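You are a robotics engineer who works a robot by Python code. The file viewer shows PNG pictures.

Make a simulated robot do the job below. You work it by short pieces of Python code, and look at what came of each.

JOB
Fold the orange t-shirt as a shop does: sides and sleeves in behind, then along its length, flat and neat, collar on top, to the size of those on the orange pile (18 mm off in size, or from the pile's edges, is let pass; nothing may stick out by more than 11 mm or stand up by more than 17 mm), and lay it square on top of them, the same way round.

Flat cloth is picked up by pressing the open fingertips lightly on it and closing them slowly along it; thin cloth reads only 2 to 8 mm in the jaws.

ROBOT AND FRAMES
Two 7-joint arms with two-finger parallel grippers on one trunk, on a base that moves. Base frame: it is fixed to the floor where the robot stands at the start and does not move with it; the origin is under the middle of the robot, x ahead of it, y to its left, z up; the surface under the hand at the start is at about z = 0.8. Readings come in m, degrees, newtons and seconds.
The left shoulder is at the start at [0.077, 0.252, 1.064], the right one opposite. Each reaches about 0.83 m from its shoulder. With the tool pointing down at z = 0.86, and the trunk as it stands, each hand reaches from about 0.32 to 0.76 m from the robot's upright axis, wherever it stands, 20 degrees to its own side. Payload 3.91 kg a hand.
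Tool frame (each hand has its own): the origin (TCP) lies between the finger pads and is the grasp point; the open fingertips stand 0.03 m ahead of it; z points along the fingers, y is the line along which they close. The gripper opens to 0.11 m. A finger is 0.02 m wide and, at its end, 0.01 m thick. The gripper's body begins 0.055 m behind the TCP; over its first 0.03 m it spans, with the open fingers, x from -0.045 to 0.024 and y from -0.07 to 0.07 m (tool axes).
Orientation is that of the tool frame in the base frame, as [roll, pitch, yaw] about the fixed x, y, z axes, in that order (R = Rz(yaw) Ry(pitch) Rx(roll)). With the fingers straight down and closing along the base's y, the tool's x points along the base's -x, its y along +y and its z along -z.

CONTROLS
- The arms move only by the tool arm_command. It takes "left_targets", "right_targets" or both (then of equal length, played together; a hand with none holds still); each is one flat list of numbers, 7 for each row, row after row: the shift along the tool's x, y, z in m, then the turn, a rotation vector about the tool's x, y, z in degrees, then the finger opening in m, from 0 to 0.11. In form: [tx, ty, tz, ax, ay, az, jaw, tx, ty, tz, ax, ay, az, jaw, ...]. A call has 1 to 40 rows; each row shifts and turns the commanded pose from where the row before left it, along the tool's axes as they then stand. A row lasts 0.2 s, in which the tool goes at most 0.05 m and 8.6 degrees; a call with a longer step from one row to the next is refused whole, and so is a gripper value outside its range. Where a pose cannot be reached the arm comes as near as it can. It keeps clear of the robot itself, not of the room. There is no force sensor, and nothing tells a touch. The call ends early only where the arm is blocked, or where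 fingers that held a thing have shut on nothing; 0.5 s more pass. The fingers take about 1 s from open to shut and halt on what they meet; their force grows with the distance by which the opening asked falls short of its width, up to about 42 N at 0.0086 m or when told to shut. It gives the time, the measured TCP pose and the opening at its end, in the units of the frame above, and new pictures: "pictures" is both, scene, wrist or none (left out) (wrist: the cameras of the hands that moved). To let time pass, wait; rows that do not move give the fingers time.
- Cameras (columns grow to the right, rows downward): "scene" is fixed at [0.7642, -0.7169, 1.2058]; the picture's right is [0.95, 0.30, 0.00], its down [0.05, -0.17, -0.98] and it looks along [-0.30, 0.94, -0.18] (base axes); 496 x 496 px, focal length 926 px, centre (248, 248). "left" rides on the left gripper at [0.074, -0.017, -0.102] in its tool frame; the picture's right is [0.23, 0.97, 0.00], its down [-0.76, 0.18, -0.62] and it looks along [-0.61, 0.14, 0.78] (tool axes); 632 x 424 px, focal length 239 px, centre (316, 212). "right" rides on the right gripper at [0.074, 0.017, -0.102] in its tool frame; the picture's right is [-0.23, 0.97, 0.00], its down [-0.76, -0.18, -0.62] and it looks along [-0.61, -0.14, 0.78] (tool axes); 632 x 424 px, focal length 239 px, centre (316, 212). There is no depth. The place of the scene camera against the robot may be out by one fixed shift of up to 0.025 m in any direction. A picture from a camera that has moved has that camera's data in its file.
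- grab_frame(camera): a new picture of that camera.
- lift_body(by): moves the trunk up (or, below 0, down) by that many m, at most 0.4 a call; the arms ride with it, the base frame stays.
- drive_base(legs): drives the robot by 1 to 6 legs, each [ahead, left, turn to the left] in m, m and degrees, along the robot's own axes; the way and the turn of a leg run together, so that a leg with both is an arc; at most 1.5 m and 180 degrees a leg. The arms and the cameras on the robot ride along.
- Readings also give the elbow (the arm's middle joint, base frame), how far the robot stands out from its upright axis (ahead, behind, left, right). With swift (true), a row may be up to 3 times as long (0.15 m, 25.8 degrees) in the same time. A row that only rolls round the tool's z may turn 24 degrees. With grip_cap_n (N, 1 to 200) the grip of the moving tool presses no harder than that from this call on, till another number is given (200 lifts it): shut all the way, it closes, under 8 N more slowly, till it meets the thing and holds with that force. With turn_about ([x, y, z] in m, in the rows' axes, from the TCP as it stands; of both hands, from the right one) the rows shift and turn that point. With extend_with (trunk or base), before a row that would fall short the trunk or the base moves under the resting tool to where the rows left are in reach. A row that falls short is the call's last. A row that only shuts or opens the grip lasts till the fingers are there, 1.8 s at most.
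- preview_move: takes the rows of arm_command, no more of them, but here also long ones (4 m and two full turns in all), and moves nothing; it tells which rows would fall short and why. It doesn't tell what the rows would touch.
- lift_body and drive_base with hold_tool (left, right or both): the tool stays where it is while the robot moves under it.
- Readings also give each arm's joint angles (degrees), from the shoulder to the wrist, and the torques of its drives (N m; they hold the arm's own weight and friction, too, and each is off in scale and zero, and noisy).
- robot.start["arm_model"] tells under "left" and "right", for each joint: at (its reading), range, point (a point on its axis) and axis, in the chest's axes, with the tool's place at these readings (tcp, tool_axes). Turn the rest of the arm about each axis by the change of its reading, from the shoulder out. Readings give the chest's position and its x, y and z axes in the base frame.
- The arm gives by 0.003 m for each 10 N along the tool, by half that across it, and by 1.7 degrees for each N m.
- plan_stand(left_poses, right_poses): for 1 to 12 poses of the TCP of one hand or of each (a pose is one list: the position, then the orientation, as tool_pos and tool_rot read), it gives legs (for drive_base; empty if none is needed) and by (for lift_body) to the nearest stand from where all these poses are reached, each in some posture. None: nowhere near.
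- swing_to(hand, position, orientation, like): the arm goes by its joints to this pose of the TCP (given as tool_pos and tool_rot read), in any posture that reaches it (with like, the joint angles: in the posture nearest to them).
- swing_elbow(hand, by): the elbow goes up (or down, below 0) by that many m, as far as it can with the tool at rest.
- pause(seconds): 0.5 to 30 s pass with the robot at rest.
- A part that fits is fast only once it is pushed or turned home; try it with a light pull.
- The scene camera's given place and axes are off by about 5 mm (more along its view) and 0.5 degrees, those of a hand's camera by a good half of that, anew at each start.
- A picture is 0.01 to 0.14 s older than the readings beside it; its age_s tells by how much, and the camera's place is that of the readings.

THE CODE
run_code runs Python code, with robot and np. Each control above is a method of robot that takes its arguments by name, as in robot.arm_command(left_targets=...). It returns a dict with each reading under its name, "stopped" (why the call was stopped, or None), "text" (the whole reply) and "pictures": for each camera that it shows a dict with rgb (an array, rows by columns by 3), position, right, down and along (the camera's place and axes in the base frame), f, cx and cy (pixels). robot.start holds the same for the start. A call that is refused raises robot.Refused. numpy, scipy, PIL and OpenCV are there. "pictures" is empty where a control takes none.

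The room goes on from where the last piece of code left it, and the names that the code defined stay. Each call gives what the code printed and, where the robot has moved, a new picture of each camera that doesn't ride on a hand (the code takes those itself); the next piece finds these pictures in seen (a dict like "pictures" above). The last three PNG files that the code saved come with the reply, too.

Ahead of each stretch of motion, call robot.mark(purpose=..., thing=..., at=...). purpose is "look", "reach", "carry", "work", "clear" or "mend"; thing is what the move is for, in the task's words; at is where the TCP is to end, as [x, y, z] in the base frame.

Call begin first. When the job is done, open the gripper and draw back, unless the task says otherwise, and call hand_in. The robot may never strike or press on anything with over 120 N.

Request:
begin()

```text
The code runs in /workdir/runs/start0.
time: 0.0
left_tool_pos: [0.3159, 0.4122, 1.0865]
left_tool_rot: [179.8, -0.2, 179.8]
left_finger_gap: 0.11
left_joint angles: [54.7, 117.0, 3.8, 123.2, 126.5, -98.1, 31.0]
left_joint torques: [5.23, 11.49, 5.7, -3.79, 0.07, -0.04, -0.08]
left_elbow: [0.0462, 0.548, 1.216]
right_tool_pos: [0.4272, 0.0503, 1.1036]
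right_tool_rot: [-179.9, 0.4, -179.8]
right_finger_gap: 0.11
right_joint angles: [151.9, 4.1, -85.5, 84.0, -61.3, 98.9, -96.8]
right_joint torques: [15.24, 2.77, 7.57, -2.86, -0.09, 0.31, 0.06]
right_elbow: [0.3659, -0.2459, 1.232]
trunk travel left (down, up): [-0.327, 0.188]
robot x, y, heading: [-0.0006, -0.0019, -0.1]
stands out: [0.48, 0.31, 0.63, 0.32]
chest position: [0.0598, -0.0, 1.0746]
chest axes: [[0.8466, 0.0, -0.5322], [0.0, 1.0, 0.0], [0.5322, 0.0, 0.8466]]
at 0 s; pictures: scene
```

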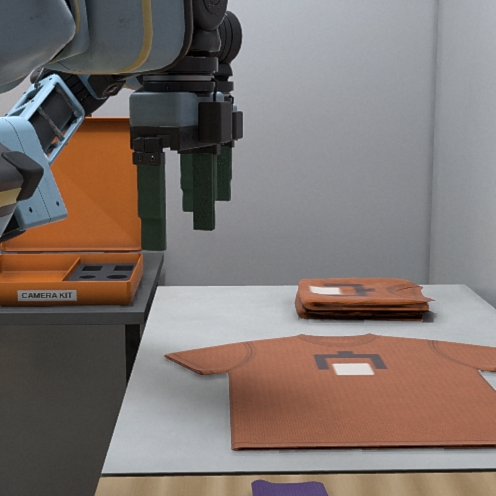

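```python
from PIL import Image
import json
print(robot.start.keys())
print(robot.start['arm_model'])
P={}
for c in ['scene','left','right']:
    r=robot.grab_frame(camera=c)
    p=r['pictures'][c]; P[c]=p
    print(c,{k:v for k,v in p.items() if k!='rgb'})
    im=Image.fromarray(p['rgb']); im=im.resize((im.width*2,im.height*2),Image.LANCZOS); im.save(f'{c}0.png')
print(r['text'])
```

```text
dict_keys(['stopped', 'text', 'time', 'left_tool_pos', 'left_tool_rot', 'left_finger_gap', 'left_joint angles', 'left_joint torques', 'left_elbow', 'right_tool_pos', 'right_tool_rot', 'right_finger_gap', 'right_joint angles', 'right_joint torques', 'right_elbow', 'trunk travel left (down, up)', 'robot x, y, heading', 'stands out', 'chest position', 'chest axes', 'pictures', 'arm_model'])
{'left': {'at': [54.72, 116.98, 3.84, 123.17, 126.53, -98.11, 31.04], 'range': [[-66.0, 170.0], [-23.0, 147.0], [-147.0, 147.0], [2.0, 144.0], [-164.0, 164.0], [-115.0, 115.0], [-172.0, 172.0]], 'point': [[0.02, 0.182, 0.0], [0.02, 0.252, 0.0], [-0.017, 0.341, 0.0262], [-0.0874, 0.5477, 0.1127], [-0.0247, 0.5191, 0.189], [0.1098, 0.4119, 0.3075], [0.139, 0.4121, 0.2608]], 'axis': [[0.0, -1.0, 0.0], [0.5776, 0.0, 0.8163], [0.3704, -0.8911, -0.2621], [0.7645, 0.4527, -0.4589], [-0.6442, 0.513, -0.5672], [-0.4379, -0.8555, -0.2764], [-0.5299, -0.0027, 0.848]], 'slides': [False, False, False, False, False, False, False], 'tcp': [0.2105, 0.4125, 0.1463], 'tool_axes': [[-0.848, 0.0026, -0.5299], [0.0008, 1.0, 0.0037], [0.5299, 0.0027, -0.848]]}, 'right': {'at': [151.89, 4.06, -85.51, 84.02, -61.27, 98.93, -96.84], 'range': [[-66.0, 170.0], [-23.0, 147.0], [-147.0, 147.0], [2.0, 144.0], [-164.0, 164.0], [-115.0, 115.0], [-172.0, 172.0]], 'point': [[0.02, -0.182, 0.0], [0.02, -0.252, 0.0], [0.0669, -0.2591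, 0.0878], [0.1754, -0.2457, 0.2958], [0.1908, -0.1544, 0.3404], [0.1936, 0.0506, 0.3802], [0.2232, 0.0505, 0.3338]], 'axis': [[0.0, -1.0, 0.0], [0.882, 0.0, -0.4712], [0.47, -0.0707, 0.8798], [-0.8819, -0.0781, 0.4649], [0.0133, 0.9816, 0.1903], [-0.8371, 0.115, -0.5348], [0.5382, -0.002, -0.8428]], 'slides': [False, False, False, False, False, False, False], 'tcp': [0.2958, 0.0502, 0.22], 'tool_axes': [[-0.8428, -0.0041, -0.5382], [-0.0023, 1.0, -0.0039], [0.5382, -0.002, -0.8428]]}}
scene {'position': array([ 0.7642, -0.7169,  1.2058]), 'right': array([0.9526, 0.3043, 0.    ]), 'down': array([ 0.0537, -0.1681, -0.9843]), 'along': array([-0.2995,  0.9376, -0.1765]), 'f': 925.5, 'cx': 248.0, 'cy': 248.0, 'age_s': 0.091}
left {'position': array([0.2422, 0.3953, 1.189 ]), 'right': array([-0.2238,  0.9746,  0.0043]), 'down': array([0.7643, 0.1728, 0.6213]), 'along': array([ 0.6047,  0.1423, -0.7837]), 'f': 238.7, 'cx': 316.0, 'cy': 212.0, 'age_s': 0.083}
right {'position': array([0.3524, 0.068 , 1.2051]), 'right': array([2.240e-01, 9.746e-01, 4.000e-04]), 'down': array([ 0.7582, -0.1745,  0.6283]), 'along': array([ 0.6123, -0.1404, -0.778 ]), 'f': 238.7, 'cx': 316.0, 'cy': 212.0, 'age_s': 0.116}
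taken
at 0 s; pictures: scene0.png, left0.png, right0.png
```

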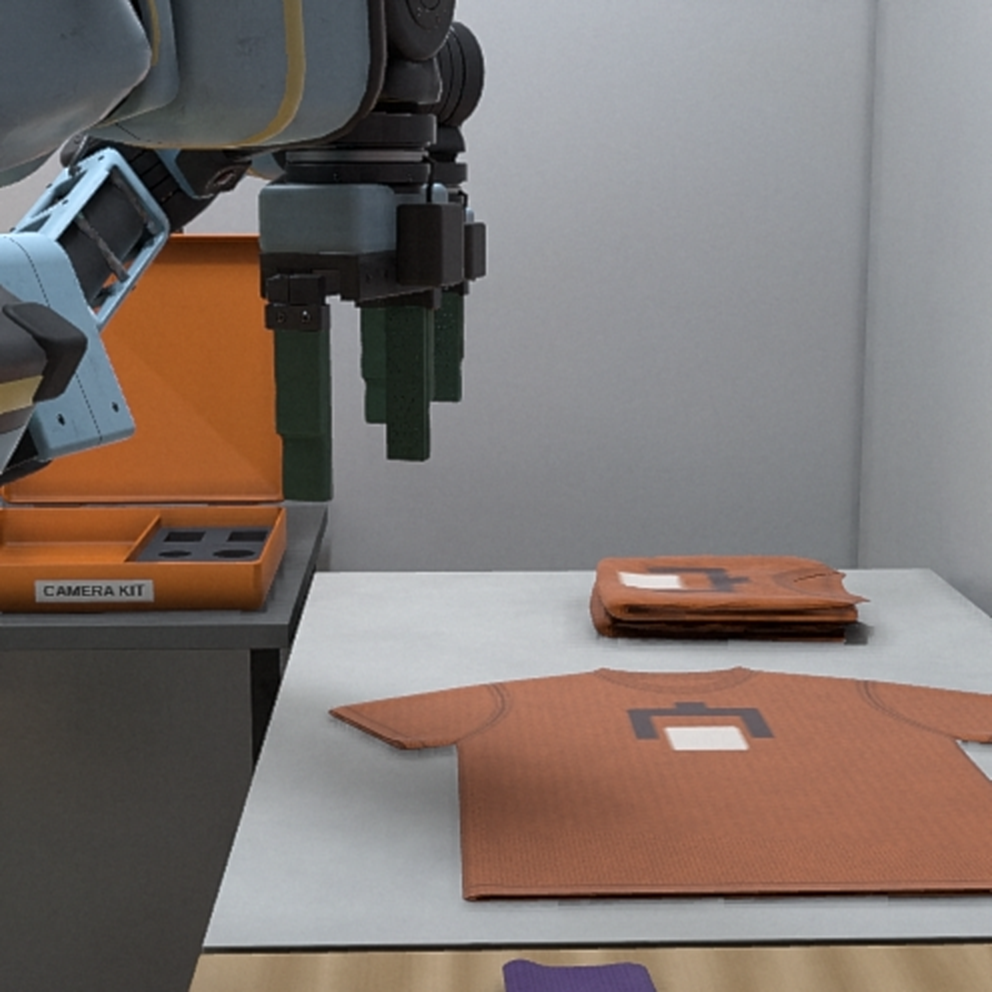

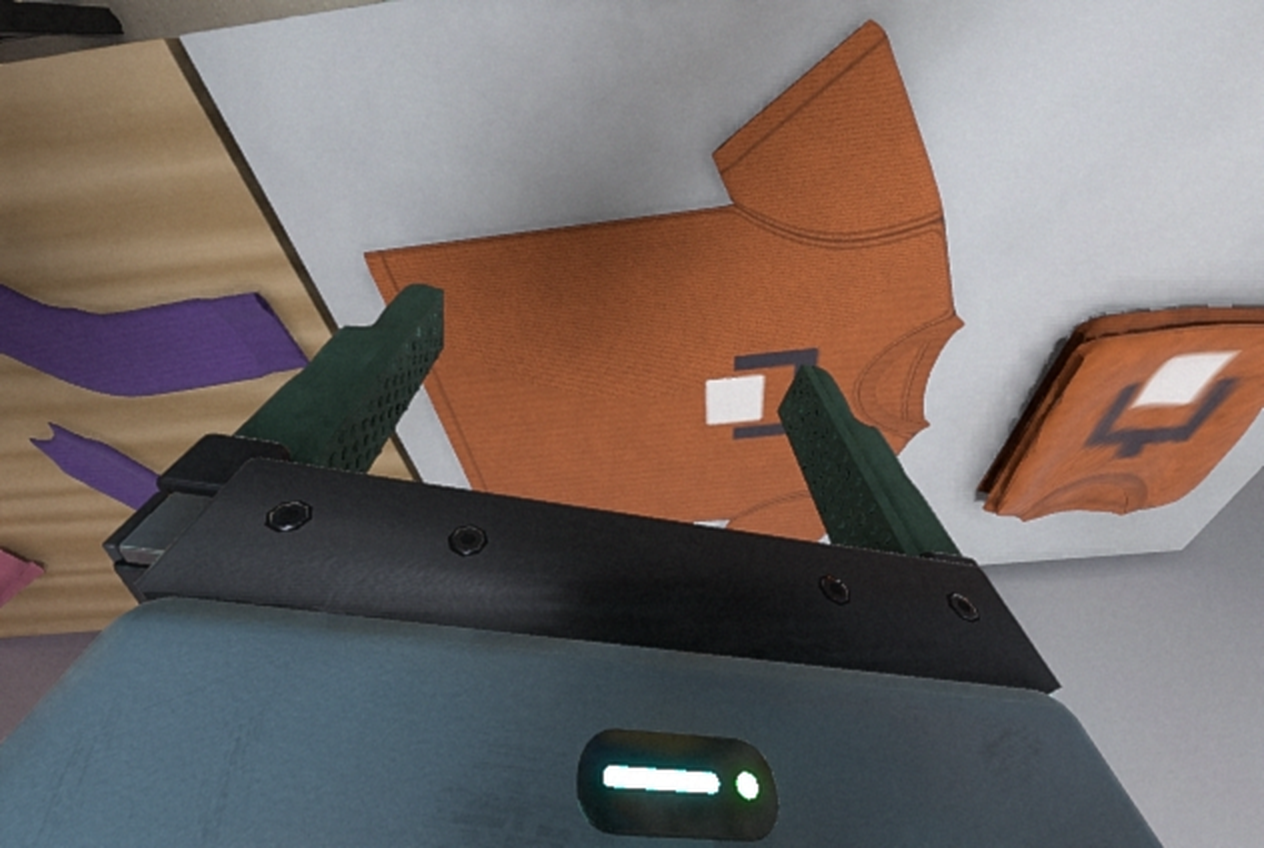

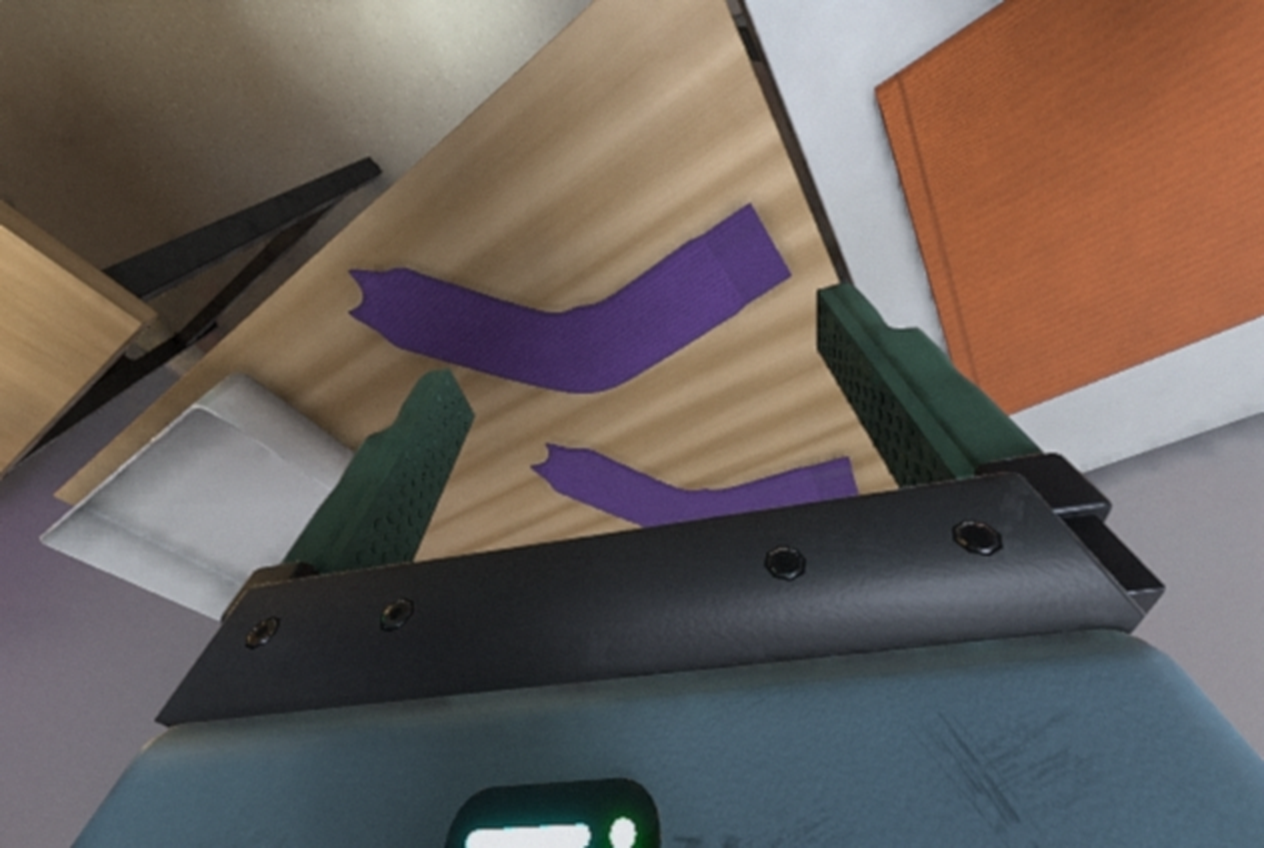

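```python
import cv2
def ray(p,u,v):
    d=p['along']+p['right']*(u-p['cx'])/p['f']+p['down']*(v-p['cy'])/p['f']
    return np.array(p['position']),d/np.linalg.norm(d)
def onz(p,u,v,z):
    o,d=ray(p,u,v); return o+d*(z-o[2])/d[2]
def proj(p,X):
    X=np.asarray(X,float)-p['position']
    zz=X@p['along']
    return np.stack([p['cx']+p['f']*(X@p['right'])/zz,p['cy']+p['f']*(X@p['down'])/zz],-1)
def tri(obs):
    A=np.zeros((3,3));b=np.zeros(3)
    for p,u,v in obs:
        o,d=ray(p,u,v);M=np.eye(3)-np.outer(d,d);A+=M;b+=M@o
    X=np.linalg.solve(A,b)
    return X,[np.round(proj(p,X)-[u,v],1) for p,u,v in obs]
def ortho(p,z,x0=0.1,x1=1.0,y0=-0.1,y1=1.1,s=1000,grid=True):
    # up=+x, left=+y
    xs=np.arange(x1,x0,-1/s);ys=np.arange(y1,y0,-1/s)
    X,Y=np.meshgrid(xs,ys,indexing='ij')
    W=np.stack([X,Y,np.full_like(X,z)],-1)
    uv=proj(p,W).astype(np.float32)
    zz=(W-p['position'])@p['along']
    uv[zz<=0]=-10
    im=cv2.remap(np.ascontiguousarray(p['rgb']),uv[...,0]-0.5,uv[...,1]-0.5,cv2.INTER_CUBIC)
    if grid:
        ov=im.copy()
        for x in np.arange(np.ceil(x0*20)/20,x1,0.05):
            r=int(round((x1-x)*s));cv2.line(ov,(0,r),(im.shape[1],r),(0,255,255),1);cv2.putText(ov,f'{x:.2f}',(2,r-2),0,0.45,(255,255,0),1)
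        for y in np.arange(np.ceil(y0*20)/20,y1,0.05):
            c=int(round((y1-y)*s));cv2.line(ov,(c,0),(c,im.shape[0]),(0,255,255),1);cv2.putText(ov,f'{y:.2f}',(c+2,12),0,0.4,(255,255,0),1)
        im=cv2.addWeighted(im,0.55,ov,0.45,0)
    return im
def save(im,n): Image.fromarray(im).save(n)
S,L,R=P['scene'],P['left'],P['right']
print('hem near',tri([(S,465/2,898/2),(L,364/2,253/2),(R,876/2,89/2)]))
print('hem near',tri([(L,364/2,253/2),(R,876/2,89/2)]))
print('sleeve tip',tri([(S,329/2,712/2),(L,873/2,19/2)]))
print('sleeve low',tri([(S,405/2,749/2),(L,712/2,153/2)]))
print('armpit',tri([(S,457/2,744/2),(L,733/2,205/2)]))
print('white',tri([(S,672/2,750/2),(L,705/2,379/2)]))
print('white',tri([(S,749/2,750/2),(L,707/2,425/2)]))
print('collar',tri([(S,603/2,667/2),(L,964/2,323/2)]))
print('collar',tri([(S,741/2,666/2),(L,929/2,425/2)]))
print('sock',tri([(L,258/2,292/2),(R,751/2,204/2)]))
print('pile white',tri([(S,619/2,572/2),(L,1238/2,352/2)]))
for c in P: save(ortho(P[c],0.81),f'o_{c}.png')
```

```text
hem near (array([0.42697478, 0.22391649, 0.79574726]), [array([-15.1,  -1.6]), array([7.2, 5.4]), array([-4.5,  8.6])])
hem near (array([0.41366621, 0.22175916, 0.81337792]), [array([0.3, 0.9]), array([-0.4, -1.1])])
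sleeve tip (array([0.20797791, 0.55090938, 0.78839804]), [array([-9.8,  0.7]), array([-1.2, 14.7])])
sleeve low (array([0.30138966, 0.47404834, 0.78980969]), [array([-9.2,  2. ]), array([ 1., 10.])])
armpit (array([0.33198753, 0.50261526, 0.78677265]), [array([-8.4,  2.6]), array([0.8, 8.5])])
white (array([0.48996039, 0.53137399, 0.78741221]), [array([-5.2,  3.7]), array([0.7, 4.4])])
white (array([0.54402925, 0.5513407 , 0.78724271]), [array([-3.8,  3.2]), array([0.5, 3.2])])
collar (array([0.3804703 , 0.7545285 , 0.78047726]), [array([-5. ,  3.4]), array([0.6, 5.3])])
collar (array([0.49443277, 0.79426937, 0.78104921]), [array([-3.1,  3. ]), array([0.7, 3.2])])
sock (array([0.46681157, 0.1341472 , 0.81443115]), [array([0.5, 1.4]), array([-0.6, -1.4])])
pile white (array([0.33768387, 0.99314455, 0.81026853]), [array([-2.9,  2.6]), array([0.9, 4. ])])
at 0 s; pictures: o_scene.png, o_left.png, o_right.png
```

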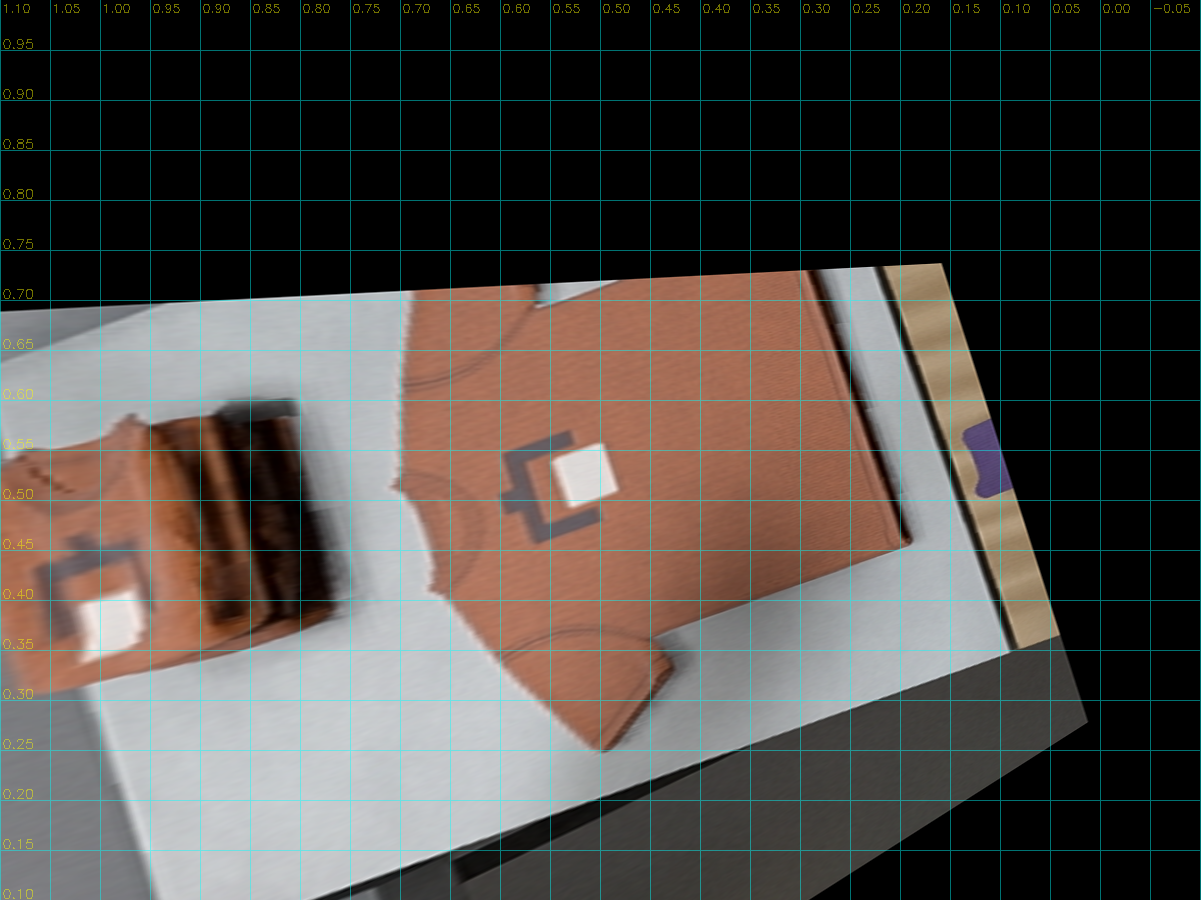

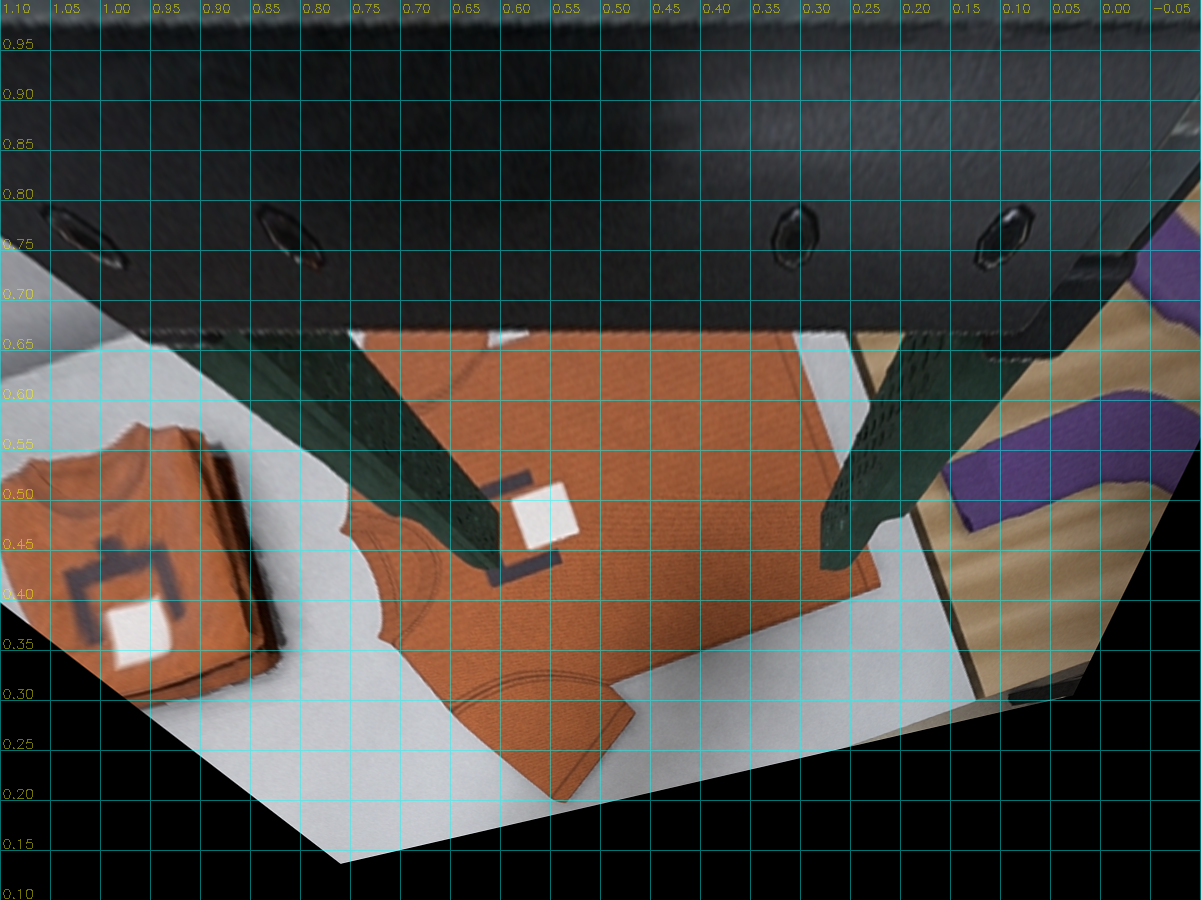

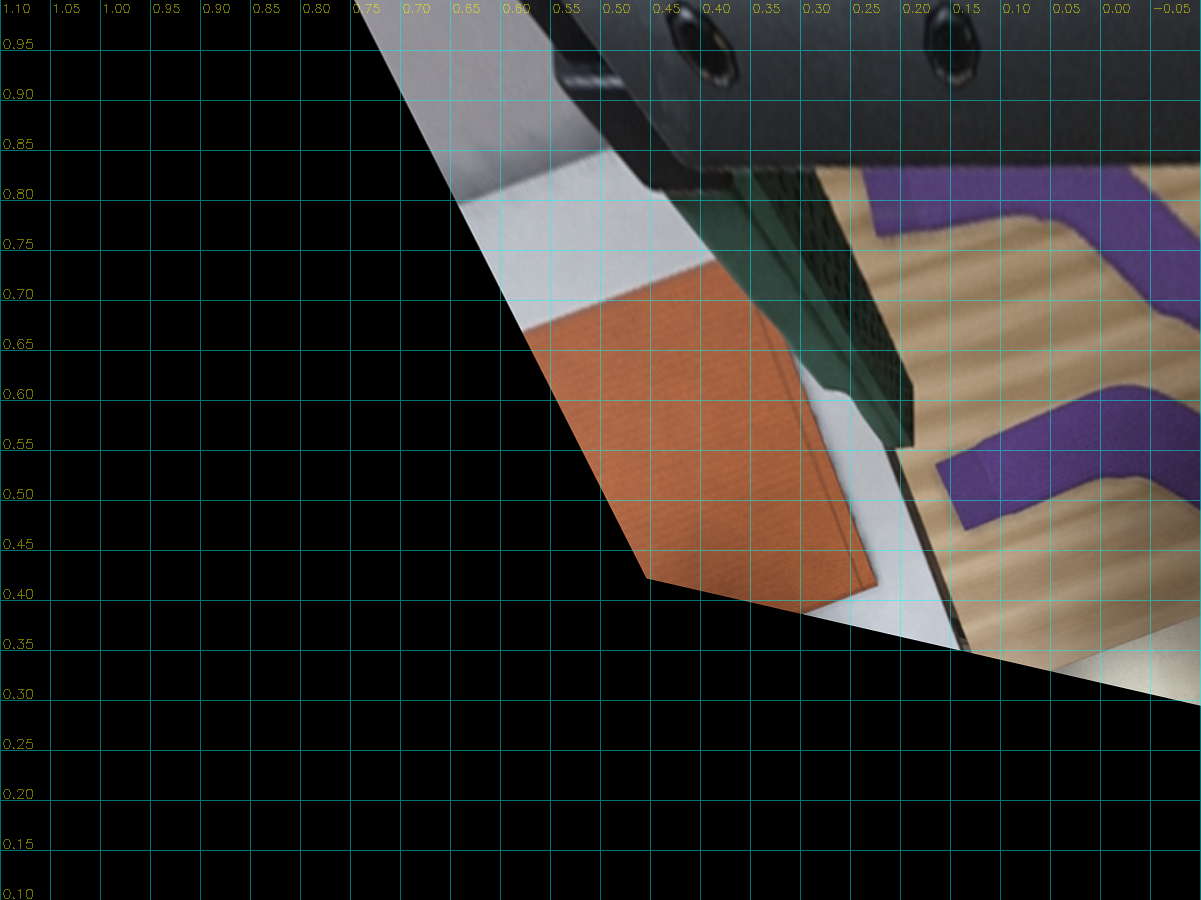

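```python
def grab(c,n=4):
    ps=[robot.grab_frame(camera=c)['pictures'][c] for i in range(n)]
    p=dict(ps[-1]); p['rgb']=np.clip(np.mean([q['rgb'].astype(float) for q in ps],0)+0.5,0,255).astype(np.uint8)
    return p
def crop(p,u0,v0,u1,v1,k,name,gamma=1.0):
    im=p['rgb'][v0:v1,u0:u1]
    im=(255*(im/255.)**gamma).astype(np.uint8)
    im=cv2.resize(im,None,fx=k,fy=k,interpolation=cv2.INTER_CUBIC); save(im,name)
S=grab('scene',8);L=grab('left',8);R=grab('right',8)
S0,L0,R0=S,L,R
crop(S,280,265,450,350,8,'a.png',0.7)
crop(S,150,320,496,470,4,'b.png',0.8)
crop(L,410,120,632,290,6,'c.png',0.7)
print(robot.grab_frame(camera='scene')['text'])
```

```text
taken
at 0 s; pictures: a.png, b.png, c.png
```

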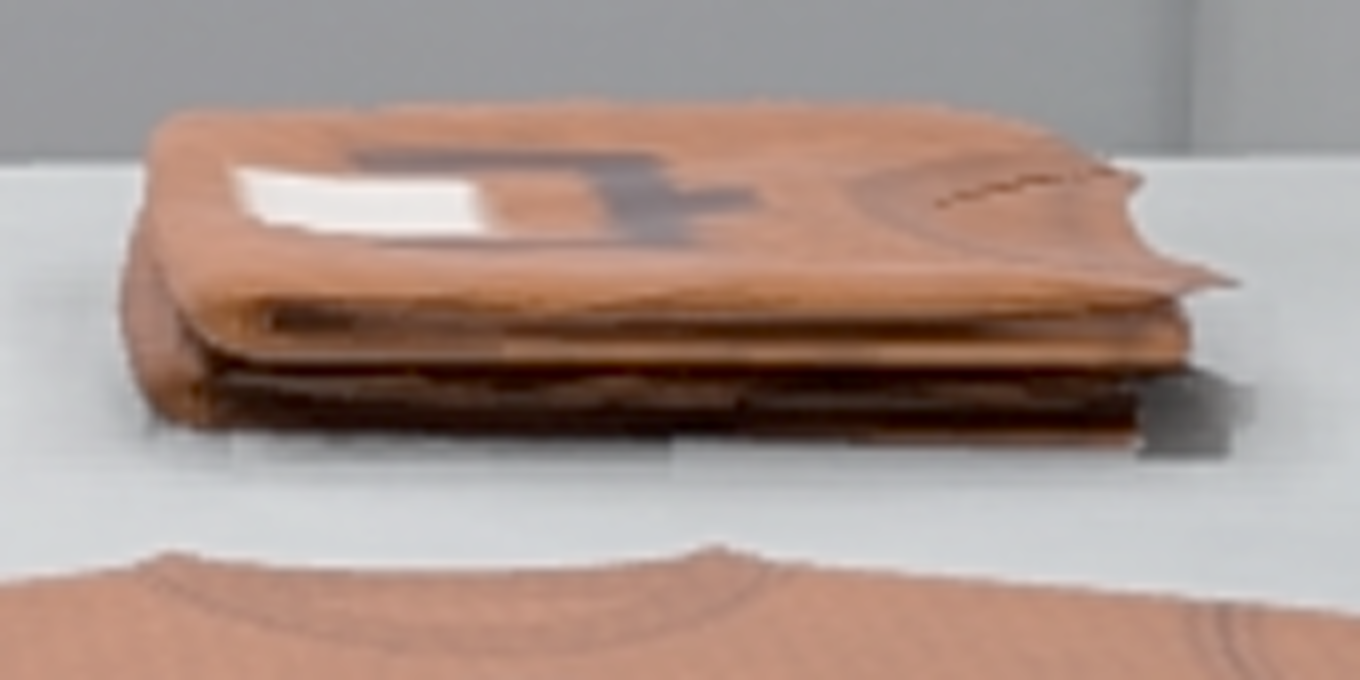

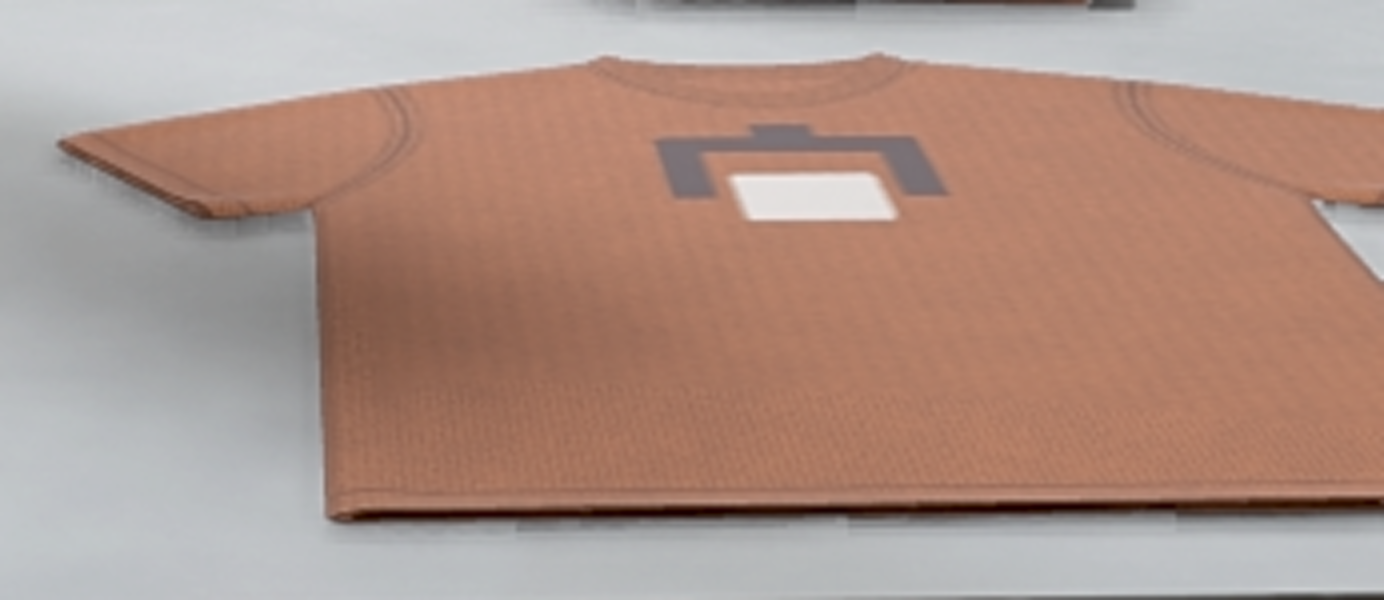

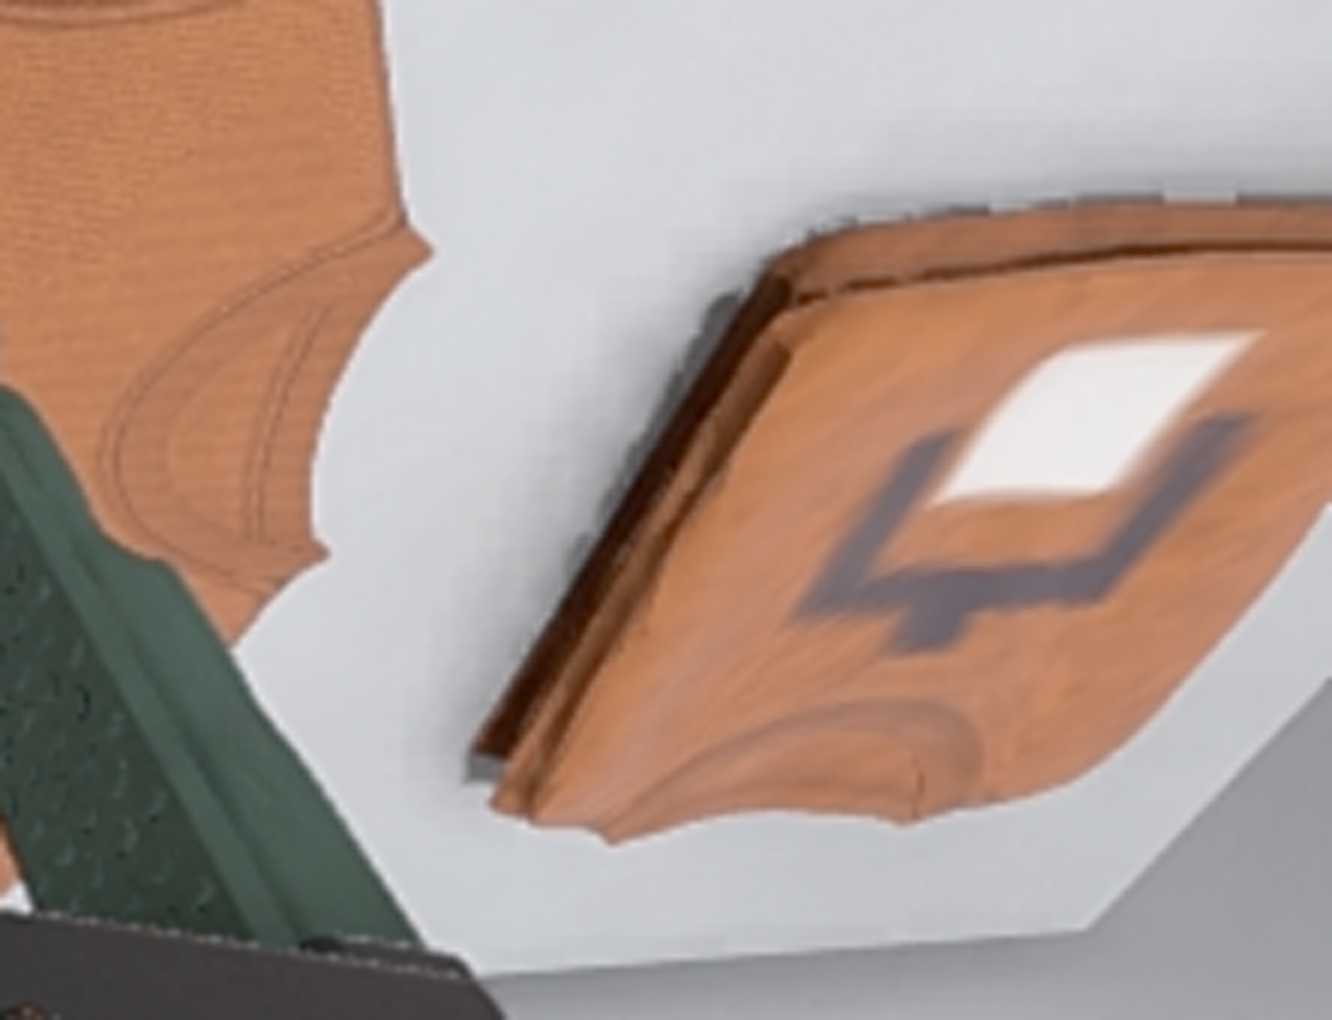

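```python
from scipy.spatial.transform import Rotation as Rot
TH=np.radians(20.0)
A_=np.array([np.cos(TH),np.sin(TH),0]);B_=np.array([-np.sin(TH),np.cos(TH),0]);Z_=np.array([0,0,1.])
def W(a,b,z): return a*A_+b*B_+z*Z_
def AB(X): X=np.asarray(X); return np.stack([X@A_,X@B_,X@Z_],-1)
def pose(a,b,z,yaw=0): return list(W(a,b,z))+[180,0,((180+20+yaw+180)%360)-180]
for nm,l,r in [('near',[pose(.47,.49,.84)],[pose(.47,.08,.84)]),
   ('flip',[pose(.47,.49,.84),pose(.75,.49,.9),pose(.5,.49,1.28)],[pose(.47,.08,.84),pose(.75,.08,.9),pose(.5,.08,1.28)]),
   ('pile near',[pose(.6,.85,.88)],[pose(.6,.68,.88)]),
   ('pile far',[pose(.82,.85,.88)],[pose(.82,.68,.88)]),
   ('pile far left only',[pose(.82,.85,.88)],None)]:
    try:
        kw={'left_poses':l}
        if r: kw['right_poses']=r
        o=robot.plan_stand(**kw); print(nm,o['text'], {k:v for k,v in o.items() if k not in('text','pictures')})
    except Exception as e: print(nm,e)
crop(S,110,130,260,270,8,'a.png',0.6)
crop(S,0,100,200,400,4,'b.png',0.6)
```

```text
near legs: [[0.075, 0.075, 0.0]]
by: 0.0 {'stopped': None, 'legs': [[0.075, 0.075, 0.0]], 'by': 0.0}
flip legs: [[0.075, 0.3, 0.0], [0.0, 0.0, 15.0]]
by: 0.1 {'stopped': None, 'legs': [[0.075, 0.3, 0.0], [0.0, 0.0, 15.0]], 'by': 0.1}
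pile near legs: [[0.075, 0.525, 0.0], [0.0, 0.0, 30.0]]
by: 0.0 {'stopped': None, 'legs': [[0.075, 0.525, 0.0], [0.0, 0.0, 30.0]], 'by': 0.0}
pile far legs: None
by: None {'stopped': None, 'legs': None, 'by': None}
pile far left only legs: [[0.075, 0.45, 0.0]]
by: 0.0 {'stopped': None, 'legs': [[0.075, 0.45, 0.0]], 'by': 0.0}
at 0 s; pictures: scene, a.png, b.png
```

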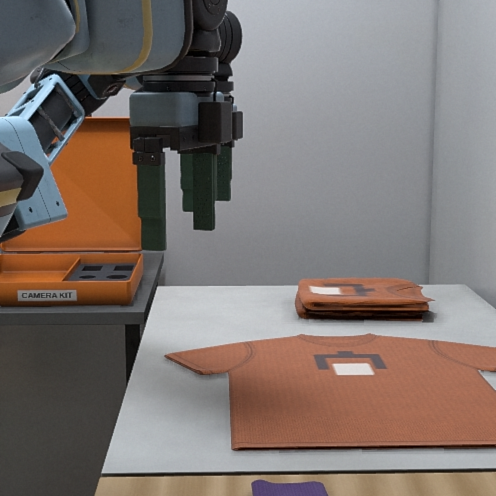

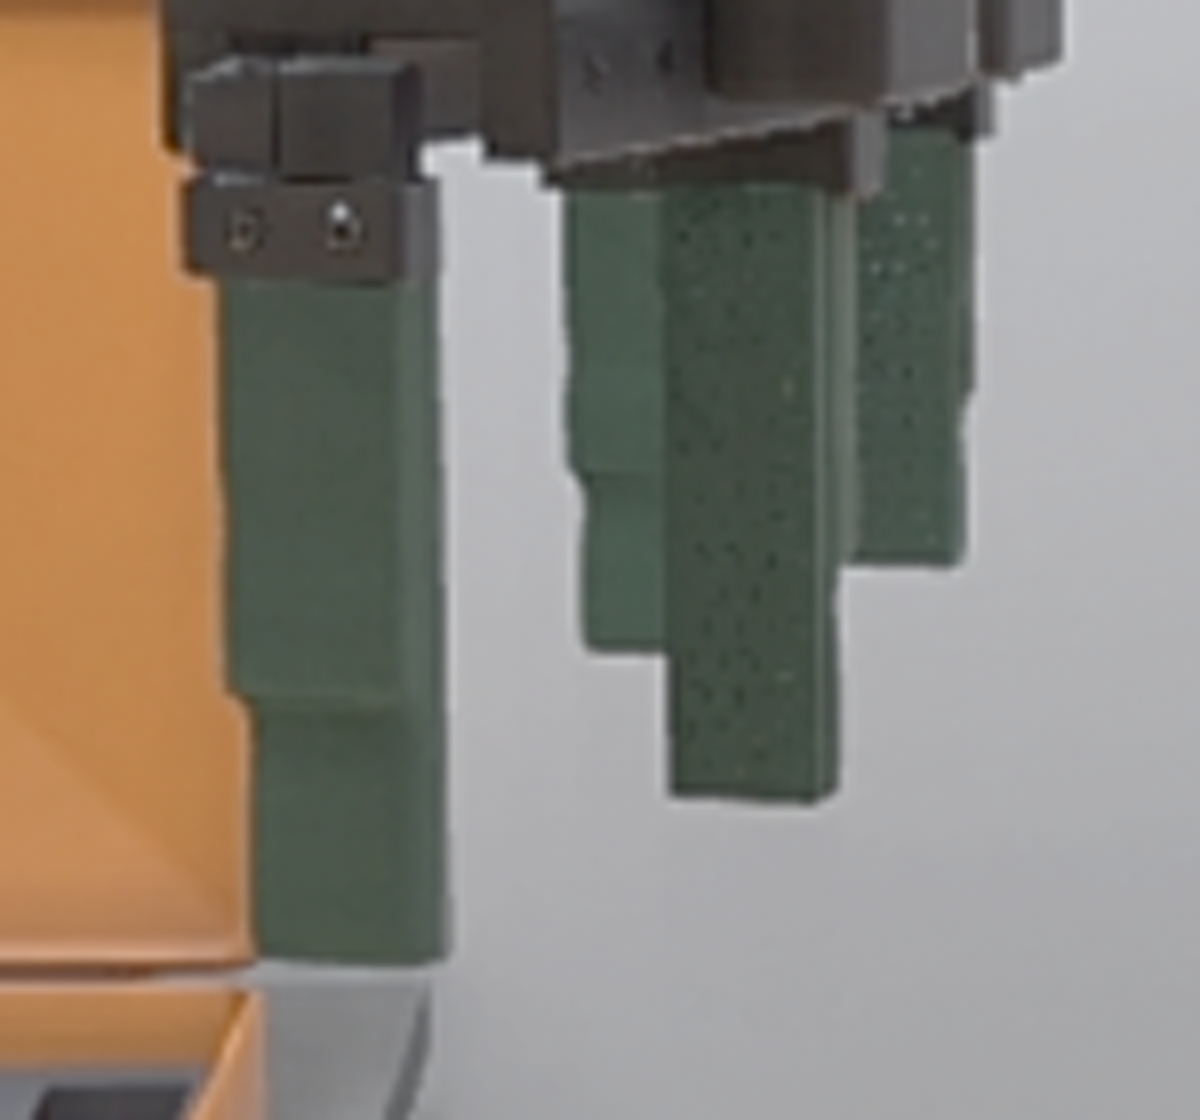

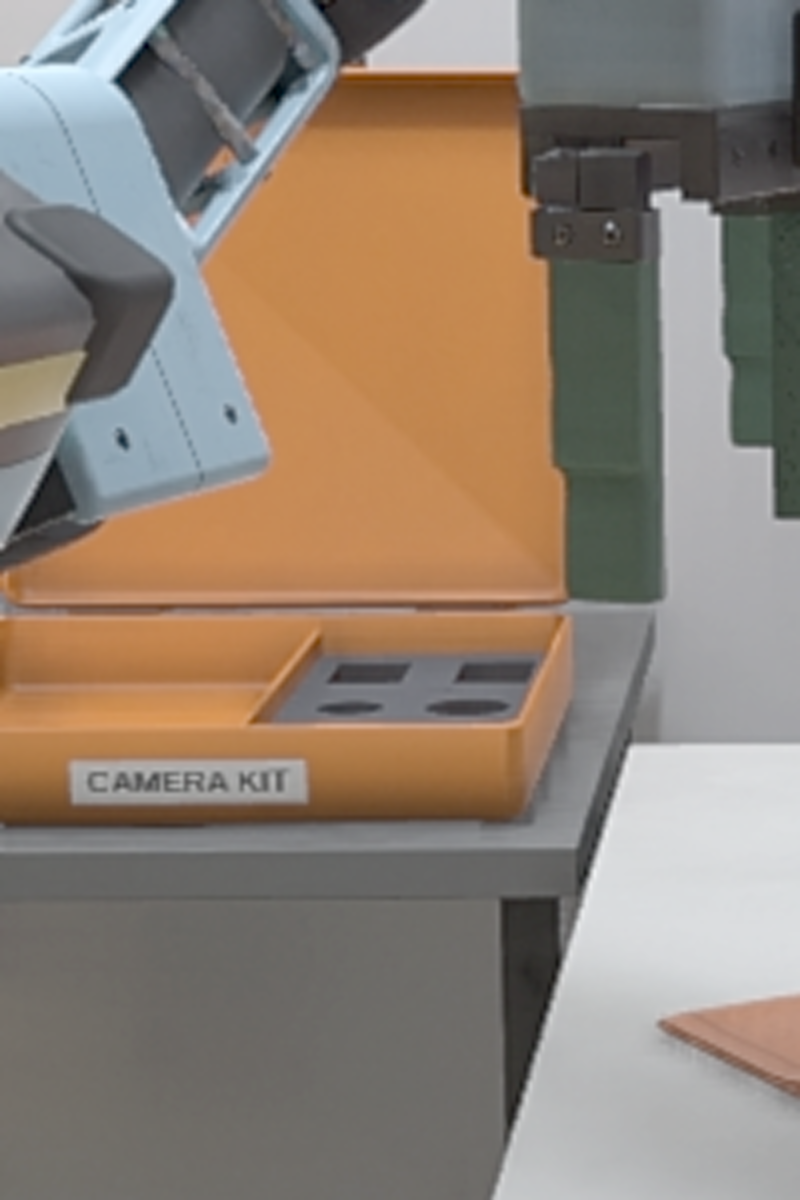

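```python
from scipy.optimize import least_squares
def Rof(rot): return Rot.from_euler('xyz',rot,degrees=True).as_matrix()
st=robot.start
def tipcorner(h,side,sx,inner):
    Rm=Rof(st[h+'_tool_rot']);p=np.array(st[h+'_tool_pos'])
    return p+Rm@np.array([sx*0.01,side*(0.055+(0 if inner else 0.01)),0.03])
for h in['right','left']:
    for side in(-1,1):
        print(h,side,[np.round((proj(S0,tipcorner(h,side,sx,inn))-[110,130])*8) .tolist() for sx in(1,-1) for inn in (0,1)])
crop(L0,170,0,500,240,4,'a.png',0.8)
crop(R0,330,0,632,260,4,'b.png',0.8)
```

```text
right -1 [[6.0, 882.0], [47.0, 867.0], [179.0, 891.0], [218.0, 876.0]]
right 1 [[473.0, 714.0], [441.0, 725.0], [625.0, 720.0], [595.0, 731.0]]
left -1 [[383.0, 585.0], [409.0, 577.0], [502.0, 590.0], [526.0, 582.0]]
left 1 [[683.0, 490.0], [662.0, 497.0], [791.0, 495.0], [771.0, 501.0]]
at 0 s; pictures: a.png, b.png
```

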